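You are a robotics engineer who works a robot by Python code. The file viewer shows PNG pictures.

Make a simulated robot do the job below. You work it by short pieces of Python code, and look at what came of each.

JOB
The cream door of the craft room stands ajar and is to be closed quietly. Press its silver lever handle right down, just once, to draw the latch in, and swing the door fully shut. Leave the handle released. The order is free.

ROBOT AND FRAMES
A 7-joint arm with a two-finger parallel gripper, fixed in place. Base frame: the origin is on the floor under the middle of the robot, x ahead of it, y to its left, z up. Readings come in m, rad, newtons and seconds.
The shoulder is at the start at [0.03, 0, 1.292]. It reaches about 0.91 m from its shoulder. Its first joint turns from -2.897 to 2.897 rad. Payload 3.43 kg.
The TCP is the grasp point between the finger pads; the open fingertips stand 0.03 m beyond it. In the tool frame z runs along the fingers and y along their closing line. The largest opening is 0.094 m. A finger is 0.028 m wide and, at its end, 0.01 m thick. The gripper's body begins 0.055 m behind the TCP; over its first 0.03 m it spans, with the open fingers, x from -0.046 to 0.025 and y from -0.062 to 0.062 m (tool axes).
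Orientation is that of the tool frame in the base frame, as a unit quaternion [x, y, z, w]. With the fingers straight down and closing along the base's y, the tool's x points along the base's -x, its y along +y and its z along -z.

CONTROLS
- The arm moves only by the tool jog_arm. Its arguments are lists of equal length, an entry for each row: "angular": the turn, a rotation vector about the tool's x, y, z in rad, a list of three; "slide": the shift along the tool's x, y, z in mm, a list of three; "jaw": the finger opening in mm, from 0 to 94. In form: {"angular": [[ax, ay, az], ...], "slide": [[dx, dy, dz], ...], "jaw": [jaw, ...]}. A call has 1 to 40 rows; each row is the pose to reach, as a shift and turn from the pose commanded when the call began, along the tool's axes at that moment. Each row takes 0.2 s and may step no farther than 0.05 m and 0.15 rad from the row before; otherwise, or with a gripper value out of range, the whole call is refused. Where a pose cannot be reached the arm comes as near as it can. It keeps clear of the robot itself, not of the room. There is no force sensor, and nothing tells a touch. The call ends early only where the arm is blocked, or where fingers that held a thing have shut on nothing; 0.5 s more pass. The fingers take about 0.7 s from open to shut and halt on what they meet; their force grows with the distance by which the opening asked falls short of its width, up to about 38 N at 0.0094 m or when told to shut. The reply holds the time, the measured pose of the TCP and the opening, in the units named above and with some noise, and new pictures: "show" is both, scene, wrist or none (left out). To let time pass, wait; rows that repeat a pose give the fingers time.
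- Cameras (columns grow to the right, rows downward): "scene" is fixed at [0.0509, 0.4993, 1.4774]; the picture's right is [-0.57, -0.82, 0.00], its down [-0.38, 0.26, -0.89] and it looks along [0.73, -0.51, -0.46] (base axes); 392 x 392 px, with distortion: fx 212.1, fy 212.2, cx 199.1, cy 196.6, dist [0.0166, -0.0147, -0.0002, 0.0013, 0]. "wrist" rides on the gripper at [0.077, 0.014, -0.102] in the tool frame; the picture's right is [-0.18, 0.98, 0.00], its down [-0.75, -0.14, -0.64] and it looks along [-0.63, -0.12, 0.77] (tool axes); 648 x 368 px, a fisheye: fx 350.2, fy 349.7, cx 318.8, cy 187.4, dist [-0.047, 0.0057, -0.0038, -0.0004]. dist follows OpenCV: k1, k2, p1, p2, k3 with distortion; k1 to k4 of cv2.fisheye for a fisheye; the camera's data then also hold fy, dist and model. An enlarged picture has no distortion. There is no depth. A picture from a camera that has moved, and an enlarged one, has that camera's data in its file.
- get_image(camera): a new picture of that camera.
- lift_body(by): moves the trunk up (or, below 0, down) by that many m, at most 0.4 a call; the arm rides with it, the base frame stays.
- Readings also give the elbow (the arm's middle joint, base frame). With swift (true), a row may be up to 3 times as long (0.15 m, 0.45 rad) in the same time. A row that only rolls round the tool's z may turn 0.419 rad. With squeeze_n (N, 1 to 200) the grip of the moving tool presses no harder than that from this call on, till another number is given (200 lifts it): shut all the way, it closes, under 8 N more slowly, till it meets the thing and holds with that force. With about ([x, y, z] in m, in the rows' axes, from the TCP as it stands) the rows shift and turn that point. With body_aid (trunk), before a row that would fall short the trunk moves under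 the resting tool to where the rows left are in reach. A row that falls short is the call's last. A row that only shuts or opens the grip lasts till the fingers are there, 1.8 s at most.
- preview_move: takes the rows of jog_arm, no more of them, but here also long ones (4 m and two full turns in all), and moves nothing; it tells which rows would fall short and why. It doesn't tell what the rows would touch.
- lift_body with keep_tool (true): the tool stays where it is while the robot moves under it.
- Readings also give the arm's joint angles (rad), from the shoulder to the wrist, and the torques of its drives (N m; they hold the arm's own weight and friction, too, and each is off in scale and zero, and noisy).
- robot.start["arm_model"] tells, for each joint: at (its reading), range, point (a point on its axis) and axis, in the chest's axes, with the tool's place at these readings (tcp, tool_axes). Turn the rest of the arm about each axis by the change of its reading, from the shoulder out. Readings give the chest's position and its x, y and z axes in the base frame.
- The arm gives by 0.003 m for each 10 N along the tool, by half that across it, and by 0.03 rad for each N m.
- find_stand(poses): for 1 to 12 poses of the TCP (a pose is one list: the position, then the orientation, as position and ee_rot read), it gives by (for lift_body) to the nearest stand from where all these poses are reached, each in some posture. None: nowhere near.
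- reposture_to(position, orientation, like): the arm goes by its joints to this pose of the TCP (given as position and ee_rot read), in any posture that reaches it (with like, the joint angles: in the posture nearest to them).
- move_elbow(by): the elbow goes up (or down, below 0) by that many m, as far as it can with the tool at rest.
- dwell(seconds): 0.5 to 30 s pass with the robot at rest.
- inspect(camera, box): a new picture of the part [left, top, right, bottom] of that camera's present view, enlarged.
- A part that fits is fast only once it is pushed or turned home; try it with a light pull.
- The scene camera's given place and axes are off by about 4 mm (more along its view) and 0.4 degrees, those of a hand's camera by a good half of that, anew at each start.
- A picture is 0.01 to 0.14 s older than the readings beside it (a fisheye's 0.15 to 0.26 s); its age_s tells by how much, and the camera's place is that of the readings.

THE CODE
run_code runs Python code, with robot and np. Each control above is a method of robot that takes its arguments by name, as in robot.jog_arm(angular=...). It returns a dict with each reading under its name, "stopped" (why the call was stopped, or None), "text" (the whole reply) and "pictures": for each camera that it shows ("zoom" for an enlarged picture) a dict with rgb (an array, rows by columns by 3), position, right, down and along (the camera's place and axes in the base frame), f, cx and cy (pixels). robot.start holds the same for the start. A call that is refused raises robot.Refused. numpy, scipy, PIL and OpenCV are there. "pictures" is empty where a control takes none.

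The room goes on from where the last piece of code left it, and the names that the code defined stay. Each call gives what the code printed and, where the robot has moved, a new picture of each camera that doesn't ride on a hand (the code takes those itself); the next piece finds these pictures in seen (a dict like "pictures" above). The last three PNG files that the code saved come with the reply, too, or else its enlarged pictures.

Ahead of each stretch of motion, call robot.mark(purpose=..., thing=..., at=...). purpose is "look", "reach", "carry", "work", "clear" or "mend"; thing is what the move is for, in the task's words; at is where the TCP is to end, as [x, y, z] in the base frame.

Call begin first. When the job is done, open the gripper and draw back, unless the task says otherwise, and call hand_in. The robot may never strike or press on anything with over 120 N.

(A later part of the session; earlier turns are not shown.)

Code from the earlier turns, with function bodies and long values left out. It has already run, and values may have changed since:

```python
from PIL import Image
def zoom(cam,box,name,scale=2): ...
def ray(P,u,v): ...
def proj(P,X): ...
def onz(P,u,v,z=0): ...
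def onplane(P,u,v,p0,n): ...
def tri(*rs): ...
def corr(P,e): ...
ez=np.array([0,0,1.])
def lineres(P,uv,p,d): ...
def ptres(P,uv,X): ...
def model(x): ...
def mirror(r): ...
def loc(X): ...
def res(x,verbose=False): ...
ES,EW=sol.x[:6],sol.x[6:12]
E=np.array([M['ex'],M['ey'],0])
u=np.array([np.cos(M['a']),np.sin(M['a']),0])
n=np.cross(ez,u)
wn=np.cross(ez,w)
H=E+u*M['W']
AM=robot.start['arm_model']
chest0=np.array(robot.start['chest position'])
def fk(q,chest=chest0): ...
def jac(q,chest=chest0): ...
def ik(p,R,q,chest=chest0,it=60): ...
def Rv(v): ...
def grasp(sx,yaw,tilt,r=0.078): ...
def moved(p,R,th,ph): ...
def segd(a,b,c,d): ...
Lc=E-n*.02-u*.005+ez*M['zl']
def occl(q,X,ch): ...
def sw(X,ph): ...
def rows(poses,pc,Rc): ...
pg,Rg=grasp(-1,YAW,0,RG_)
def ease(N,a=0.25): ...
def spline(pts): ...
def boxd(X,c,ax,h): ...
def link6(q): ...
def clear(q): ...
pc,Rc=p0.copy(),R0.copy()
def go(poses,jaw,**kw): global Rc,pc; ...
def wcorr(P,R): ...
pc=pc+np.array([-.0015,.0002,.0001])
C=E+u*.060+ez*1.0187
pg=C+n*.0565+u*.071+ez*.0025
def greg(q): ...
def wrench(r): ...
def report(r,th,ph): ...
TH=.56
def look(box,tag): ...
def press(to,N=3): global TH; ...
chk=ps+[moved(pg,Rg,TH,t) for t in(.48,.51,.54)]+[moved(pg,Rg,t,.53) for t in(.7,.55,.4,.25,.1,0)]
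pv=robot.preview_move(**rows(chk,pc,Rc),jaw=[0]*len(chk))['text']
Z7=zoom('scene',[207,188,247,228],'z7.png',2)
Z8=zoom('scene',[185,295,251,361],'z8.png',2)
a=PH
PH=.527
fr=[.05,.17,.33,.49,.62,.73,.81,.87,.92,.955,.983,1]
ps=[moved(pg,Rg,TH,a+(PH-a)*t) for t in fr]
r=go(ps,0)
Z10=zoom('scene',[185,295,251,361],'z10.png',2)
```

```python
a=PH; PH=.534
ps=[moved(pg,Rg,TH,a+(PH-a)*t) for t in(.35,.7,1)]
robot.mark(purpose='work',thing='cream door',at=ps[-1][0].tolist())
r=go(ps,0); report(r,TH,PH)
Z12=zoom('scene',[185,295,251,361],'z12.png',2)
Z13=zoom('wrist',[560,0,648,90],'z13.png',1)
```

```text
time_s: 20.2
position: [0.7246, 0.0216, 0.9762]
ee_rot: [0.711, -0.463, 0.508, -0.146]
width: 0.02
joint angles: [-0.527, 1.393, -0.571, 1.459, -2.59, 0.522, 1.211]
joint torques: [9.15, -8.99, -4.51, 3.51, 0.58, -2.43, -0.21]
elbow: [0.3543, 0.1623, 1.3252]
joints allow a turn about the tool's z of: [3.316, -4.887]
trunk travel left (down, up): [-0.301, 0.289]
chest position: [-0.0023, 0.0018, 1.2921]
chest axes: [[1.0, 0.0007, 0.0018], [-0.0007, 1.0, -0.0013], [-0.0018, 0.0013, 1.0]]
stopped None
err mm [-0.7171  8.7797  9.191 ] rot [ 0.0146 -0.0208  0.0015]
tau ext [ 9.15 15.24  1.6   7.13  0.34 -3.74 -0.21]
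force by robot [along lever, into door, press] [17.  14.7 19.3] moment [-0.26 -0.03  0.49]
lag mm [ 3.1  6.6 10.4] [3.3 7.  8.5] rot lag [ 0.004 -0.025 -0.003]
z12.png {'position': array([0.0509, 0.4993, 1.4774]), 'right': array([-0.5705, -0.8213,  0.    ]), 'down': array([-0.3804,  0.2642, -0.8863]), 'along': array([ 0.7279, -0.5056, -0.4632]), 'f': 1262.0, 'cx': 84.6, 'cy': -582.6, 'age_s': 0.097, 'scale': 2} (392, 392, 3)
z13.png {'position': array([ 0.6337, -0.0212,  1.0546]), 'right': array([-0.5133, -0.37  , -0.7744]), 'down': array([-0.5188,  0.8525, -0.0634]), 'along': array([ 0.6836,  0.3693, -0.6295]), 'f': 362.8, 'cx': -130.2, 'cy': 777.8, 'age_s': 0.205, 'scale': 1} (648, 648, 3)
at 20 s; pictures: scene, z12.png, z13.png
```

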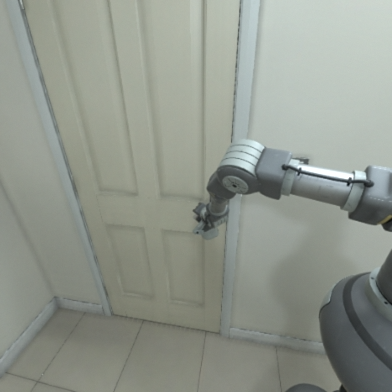

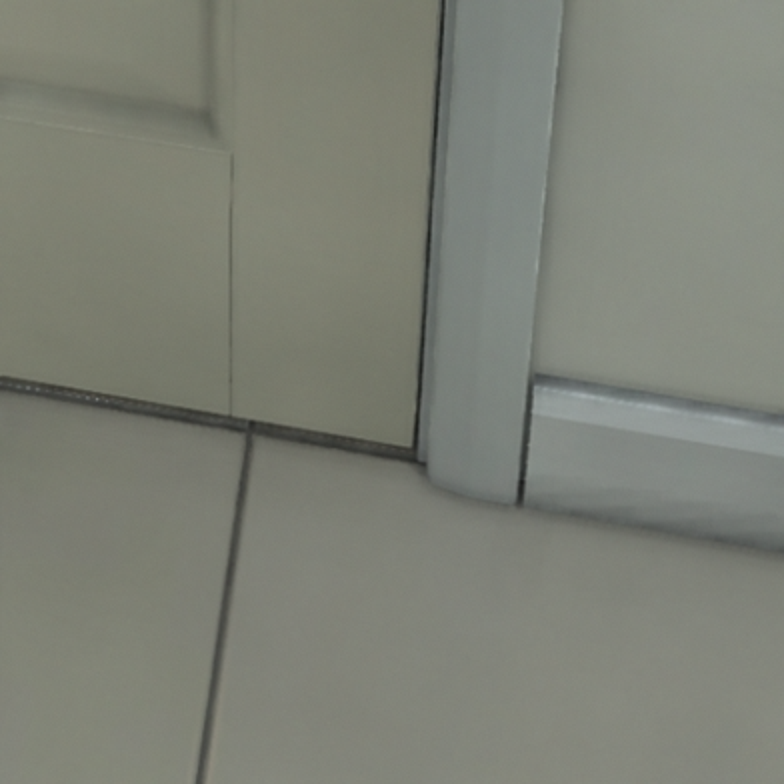

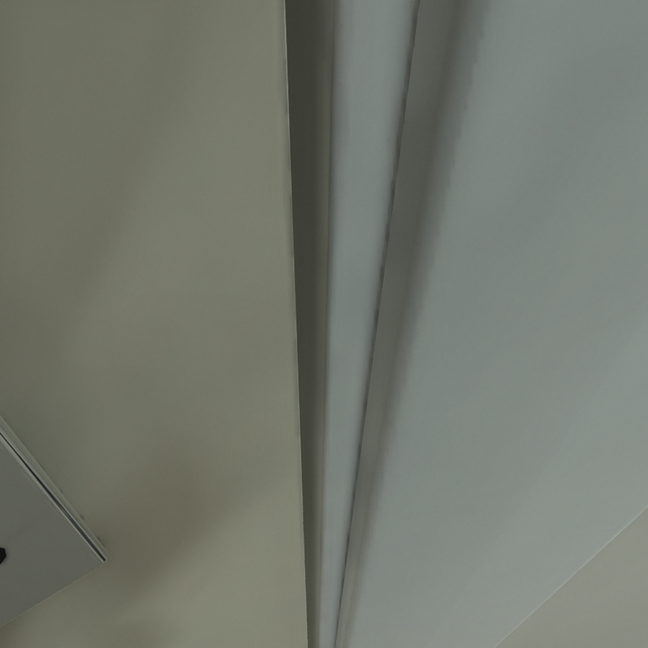

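```python
ps=[moved(pg,Rg,TH*(1-t),PH-.001*t) for t in ease(14,.35)]
q=np.array(r['joint angles']); mn=9
for p,R in ps:
    q,e=ik(p,R,q); c=clear(q)[2]; print(q.round(2),c); 
    R6,t6=link6(q); hx=R6@(np.array(AM['tcp'])+[.09,-.016,.10])+t6+chest0; mn=min(mn,(hx-H)@wn-.013-.055)
print('housing clearance',mn)
pv=robot.preview_move(**rows(ps,pc,Rc),jaw=[0]*len(ps))['text']; print(pv)
if pv.startswith('every row') and mn>.015:
    robot.mark(purpose='work',thing='silver lever handle',at=ps[-1][0].tolist())
    r=go(ps,0); TH=0; PH-=.001; report(r,TH,PH)
    Z14=zoom('scene',[185,295,251,361],'z14.png',2)
    Z15,W15=look([170,160,260,250],'15')
```

```text
[-0.52  1.41 -0.57  1.45 -2.6   0.52  1.21] (np.float64(-0.002), 0)
[-0.51  1.4  -0.56  1.45 -2.61  0.54  1.22] (np.float64(-0.002), 0)
[-0.5   1.4  -0.54  1.45 -2.62  0.58  1.26] (np.float64(-0.002), 0)
[-0.48  1.39 -0.51  1.46 -2.64  0.64  1.31] (np.float64(-0.002), 0)
[-0.45  1.39 -0.48  1.46 -2.67  0.71  1.37] (np.float64(-0.001), 0)
[-0.44  1.39 -0.45  1.46 -2.69  0.78  1.43] (np.float64(-0.001), 0)
[-0.42  1.39 -0.43  1.46 -2.7   0.85  1.49] (np.float64(-0.001), 0)
[-0.4   1.39 -0.41  1.46 -2.71  0.92  1.55] (np.float64(-0.001), 0)
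[-0.39  1.4  -0.39  1.46 -2.71  0.99  1.6 ] (np.float64(-0.001), 0)
[-0.37  1.4  -0.37  1.45 -2.71  1.05  1.66] (np.float64(-0.001), 0)
[-0.36  1.41 -0.36  1.44 -2.71  1.1   1.7 ] (np.float64(-0.001), 0)
[-0.36  1.41 -0.35  1.44 -2.71  1.14  1.73] (np.float64(-0.0), 0)
[-0.35  1.41 -0.34  1.44 -2.71  1.15  1.75] (np.float64(-0.0), 0)
[-0.35  1.41 -0.34  1.44 -2.71  1.16  1.75] (np.float64(-0.0), 0)
housing clearance 0.04683114774607417
every row is in reach
time_s: 23.4
position: [0.7366, 0.0327, 1.0229]
ee_rot: [0.482, -0.527, 0.53, -0.456]
width: 0.02
joint angles: [-0.363, 1.401, -0.353, 1.459, -2.714, 1.141, 1.74]
joint torques: [4.86, -24.33, -5.18, -4.98, 1.52, 1.23, 1.02]
elbow: [0.3783, 0.118, 1.321]
joints allow a turn about the tool's z of: [1.396, -5.585]
trunk travel left (down, up): [-0.301, 0.289]
chest position: [-0.0014, 0.0017, 1.292]
chest axes: [[1.0, 0.0002, 0.0012], [-0.0002, 1.0, -0.0007], [-0.0012, 0.0007, 1.0]]
stopped None
err mm [-3.8493  3.4695  1.7   ] rot [-0.0275  0.0248  0.0058]
tau ext [ 4.86  0.46 -1.2  -0.81  1.24 -0.3   1.02]
force by robot [along lever, into door, press] [ 1.2 10.   4.7] moment [ 0.02  1.3  -0.07]
lag mm [0.2 5.2 1.7] [0.9 5.9 1.1] rot lag [0.002 0.037 0.006]
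z14.png {'position': array([0.0509, 0.4993, 1.4774]), 'right': array([-0.5705, -0.8213,  0.    ]), 'down': array([-0.3804,  0.2642, -0.8863]), 'along': array([ 0.7279, -0.5056, -0.4632]), 'f': 1262.0, 'cx': 84.6, 'cy': -582.6, 'age_s': 0.104, 'scale': 2} (392, 392, 3)
z15.png {'position': array([0.0509, 0.4993, 1.4774]), 'right': array([-0.5705, -0.8213,  0.    ]), 'down': array([-0.3804,  0.2642, -0.8863]), 'along': array([ 0.7279, -0.5056, -0.4632]), 'f': 924.8, 'cx': 126.9, 'cy': 159.4, 'age_s': 0.104, 'scale': 2} (392, 392, 3)
at 23 s; pictures: scene, z14.png, z15.png, w15.png
```

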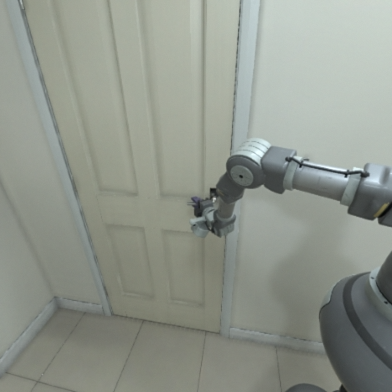

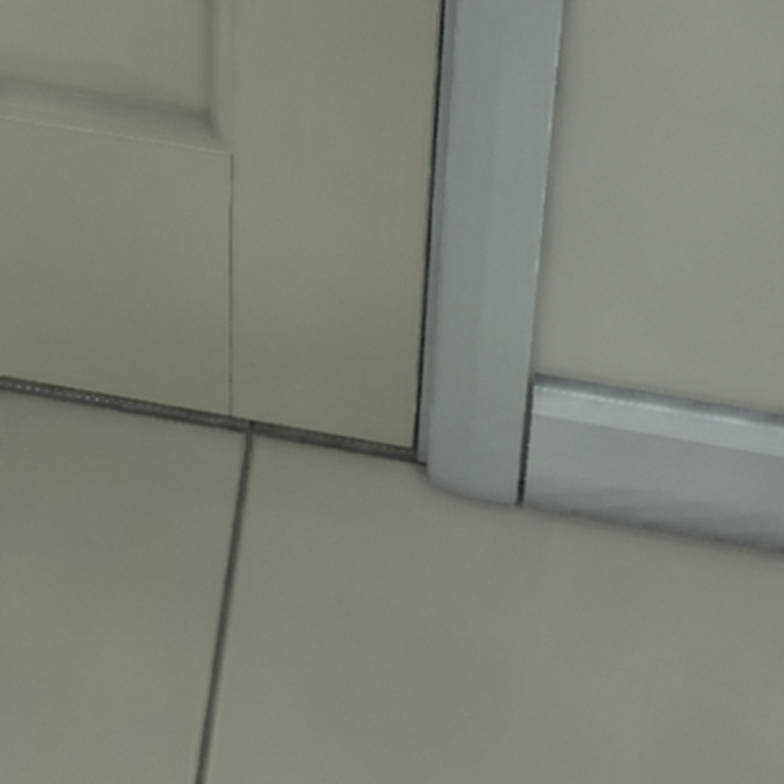

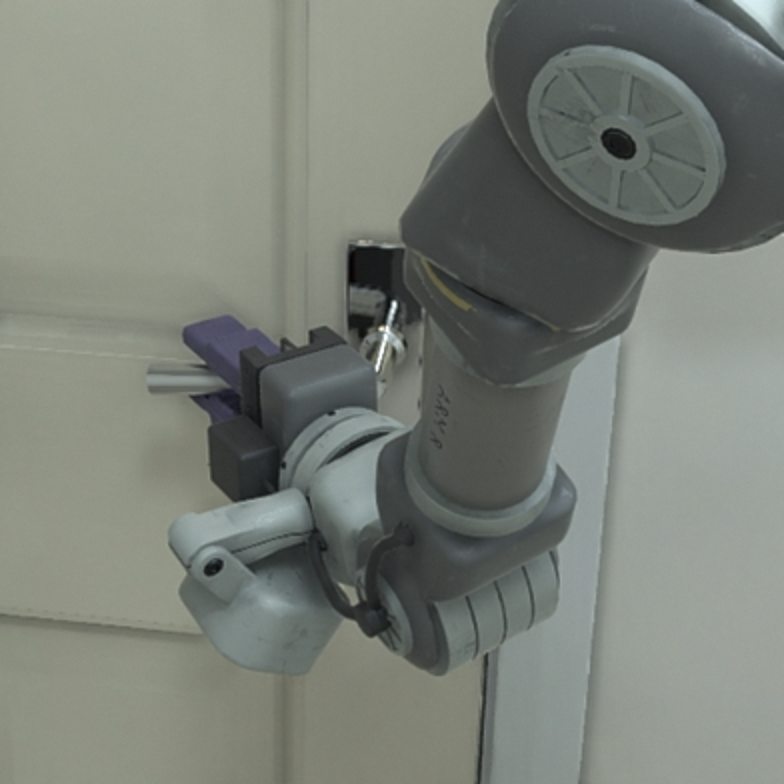

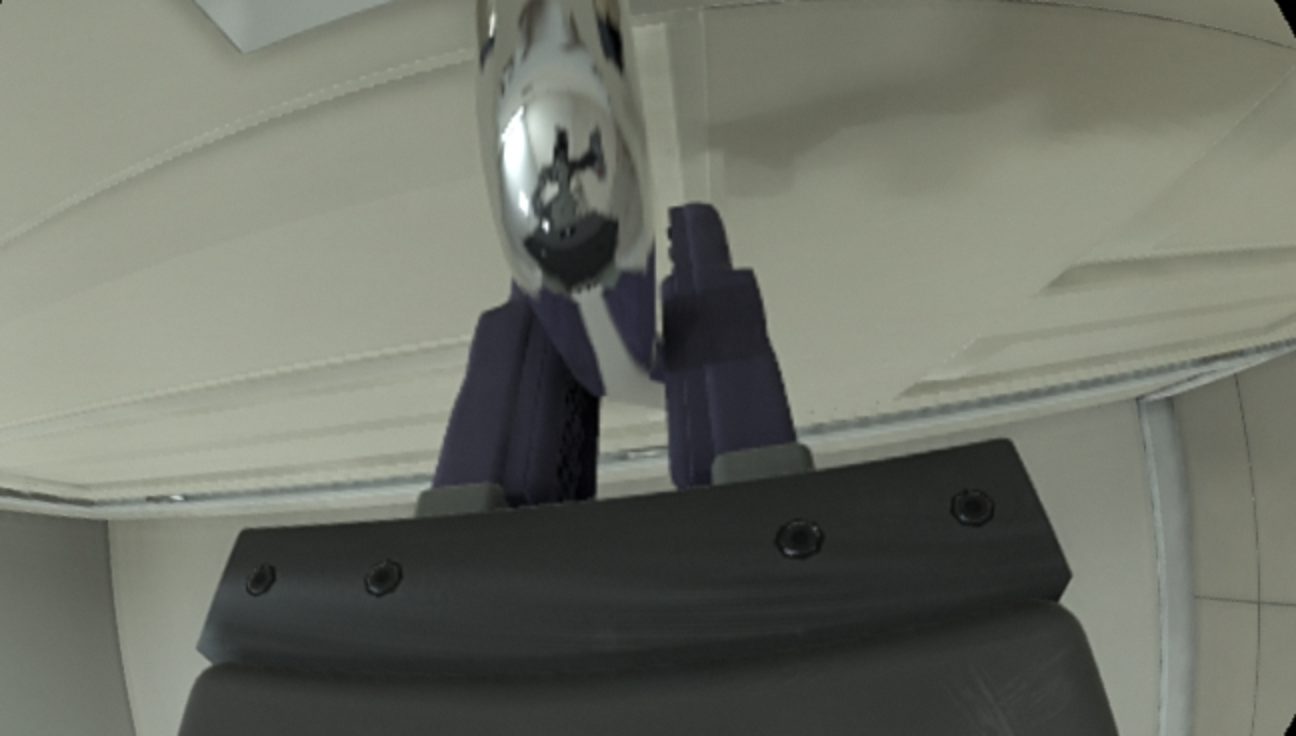

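```python
nn=Rv(ez*PH)@n; uu=Rv(ez*PH)@u
for d,o,h in[(.12,.0,0),(.15,0,0),(.14,.04,0),(.12,.06,0),(.16,.04,0),(.16,.04,-.03)]:
    pe=pc-Rc[:,2]*d+nn*o+ez*h; q=np.array(r['joint angles'])
    for t in np.linspace(0,1,8): q,e=ik(pc+(pe-pc)*t,Rc,q)
    print(pe,q.round(2),occl(q,sw(Lc,.525),chest0),occl(q,sw(C,.525),chest0),occl(q,pc,chest0),robot.preview_move(**rows([(pe,Rc)],pc,Rc),jaw=[60])['text'])
```

```text
[0.6214 0.0442 1.0212] [-0.46  1.33 -0.3   1.87 -2.65  1.47  1.84] 0.047 0.083 0.113 every row is in reach
[0.5916 0.0479 1.0212] [-0.48  1.32 -0.28  1.95 -2.63  1.54  1.87] 0.051 0.086 0.128 every row is in reach
[0.573  0.0747 1.0212] [-0.53  1.31 -0.24  1.99 -2.56  1.57  1.85] 0.044 0.076 0.117 every row is in reach
[0.5785 0.0862 1.0212] [-0.55  1.31 -0.23  1.96 -2.55  1.54  1.82] 0.039 0.071 0.112 every row is in reach
[0.5531 0.0772 1.0212] [-0.55  1.31 -0.22  2.04 -2.54  1.61  1.86] 0.046 0.077 0.117 every row is in reach
[0.5531 0.0772 0.9912] [-0.54  1.39 -0.21  1.97 -2.53  1.63  1.86] 0.04 0.07 0.11 every row is in reach
at 23 s; pictures: scene
```

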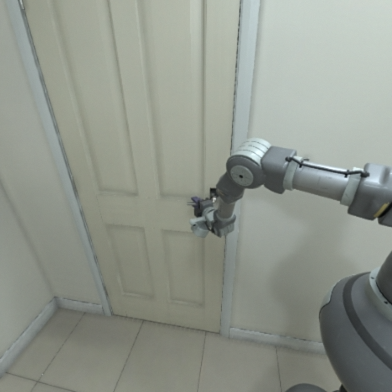

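```python
pe=pc-Rc[:,2]*.18; a=pc.copy(); R_=Rc.copy()
robot.mark(purpose='clear',thing='silver lever handle',at=pe.tolist())
ps=[(a,R_)]+[(a+(pe-a)*t,R_) for t in ease(9,.4)]
r=go(ps,[50,60,70,80,90,94,94,94,94,94])
Z16=zoom('scene',[185,295,251,361],'z16.png',2)
Z17=zoom('scene',[178,170,244,236],'z17.png',3)
print(proj(corr(Z17,ES),[sw(Lc,.5245),sw(np.array([.6376,.3467,1.0142]),.5245),sw(np.array([.5899,.3364,1.0222]),.5245)]))
W=robot.get_image(camera='wrist')['pictures']['wrist']; Image.fromarray(W['rgb']).save('w17.png')
```

```text
time_s: 26.3
position: [0.5619, 0.0531, 1.0207]
ee_rot: [-0.469, 0.531, -0.529, 0.467]
width: 0.094
joint angles: [-0.51, 1.318, -0.264, 2.037, -2.599, 1.604, 1.894]
joint torques: [0.67, -19.88, -2.97, -0.92, 0.57, 1.49, 0.22]
elbow: [0.35, 0.1702, 1.3456]
joints allow a turn about the tool's z of: [1.396, -5.76]
trunk travel left (down, up): [-0.301, 0.289]
chest position: [0.0012, 0.0007, 1.2907]
chest axes: [[1.0, 0.0, -0.0003], [0.0, 1.0, -0.0001], [0.0003, 0.0001, 1.0]]
stopped None
err mm [ 0.0479  1.4407 -0.5   ] rot [0.0002 0.004  0.0008]
z16.png {'position': array([0.0509, 0.4993, 1.4774]), 'right': array([-0.5705, -0.8213,  0.    ]), 'down': array([-0.3804,  0.2642, -0.8863]), 'along': array([ 0.7279, -0.5056, -0.4632]), 'f': 1262.0, 'cx': 84.6, 'cy': -582.6, 'age_s': 0.113, 'scale': 2} (392, 392, 3)
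z17.png {'position': array([0.0509, 0.4993, 1.4774]), 'right': array([-0.5705, -0.8213,  0.    ]), 'down': array([-0.3804,  0.2642, -0.8863]), 'along': array([ 0.7279, -0.5056, -0.4632]), 'f': 1260.4, 'cx': 125.3, 'cy': 158.1, 'age_s': 0.113, 'scale': 3} (392, 392, 3)
[[891.5993 571.5937]
 [149.7751 598.3773]
 [336.462  590.4096]]
at 26 s; pictures: scene, z16.png, z17.png, w17.png
```

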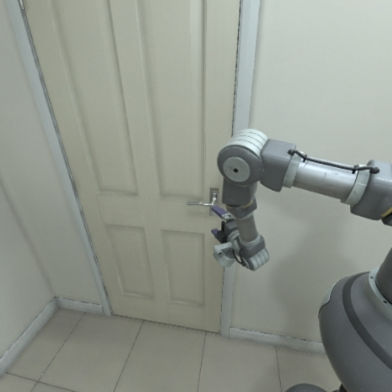

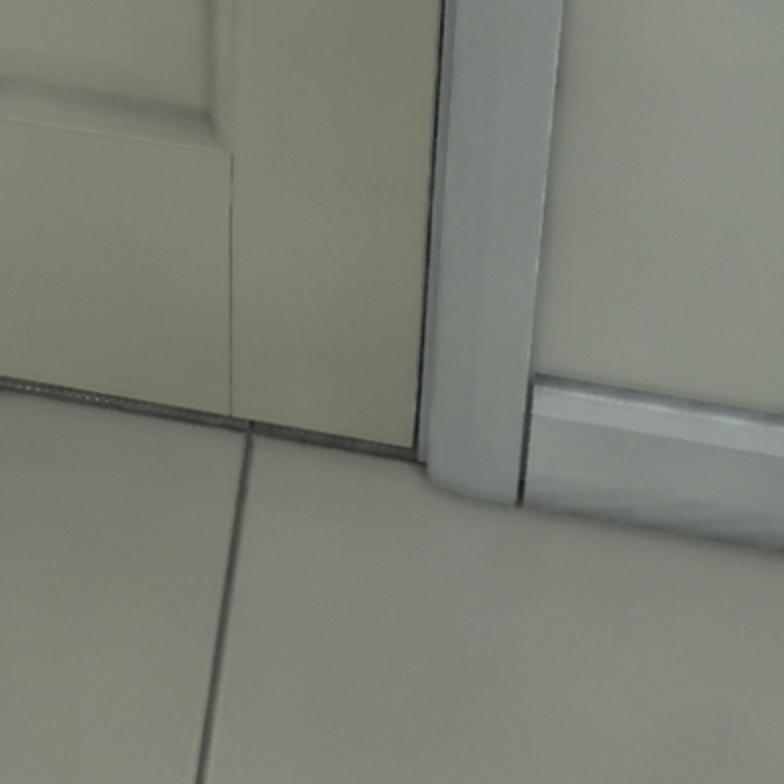

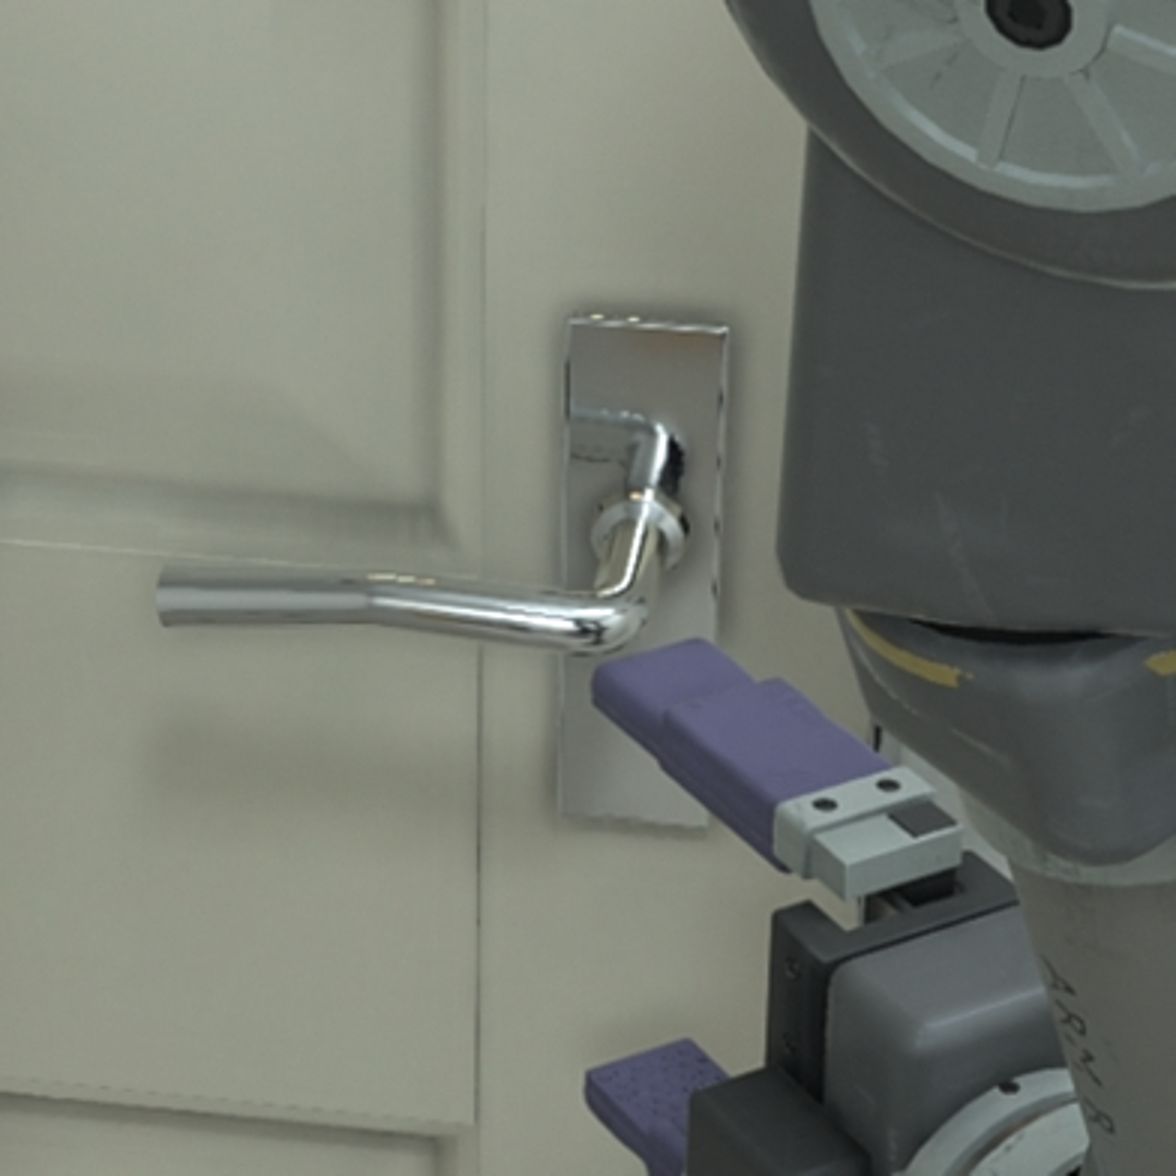

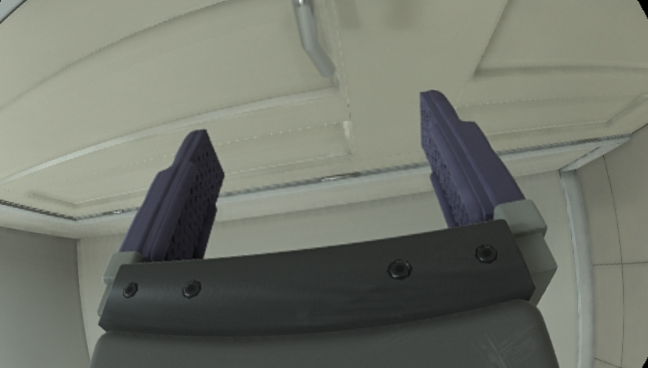

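Request:
hand_in()

```text
Handed in.
```

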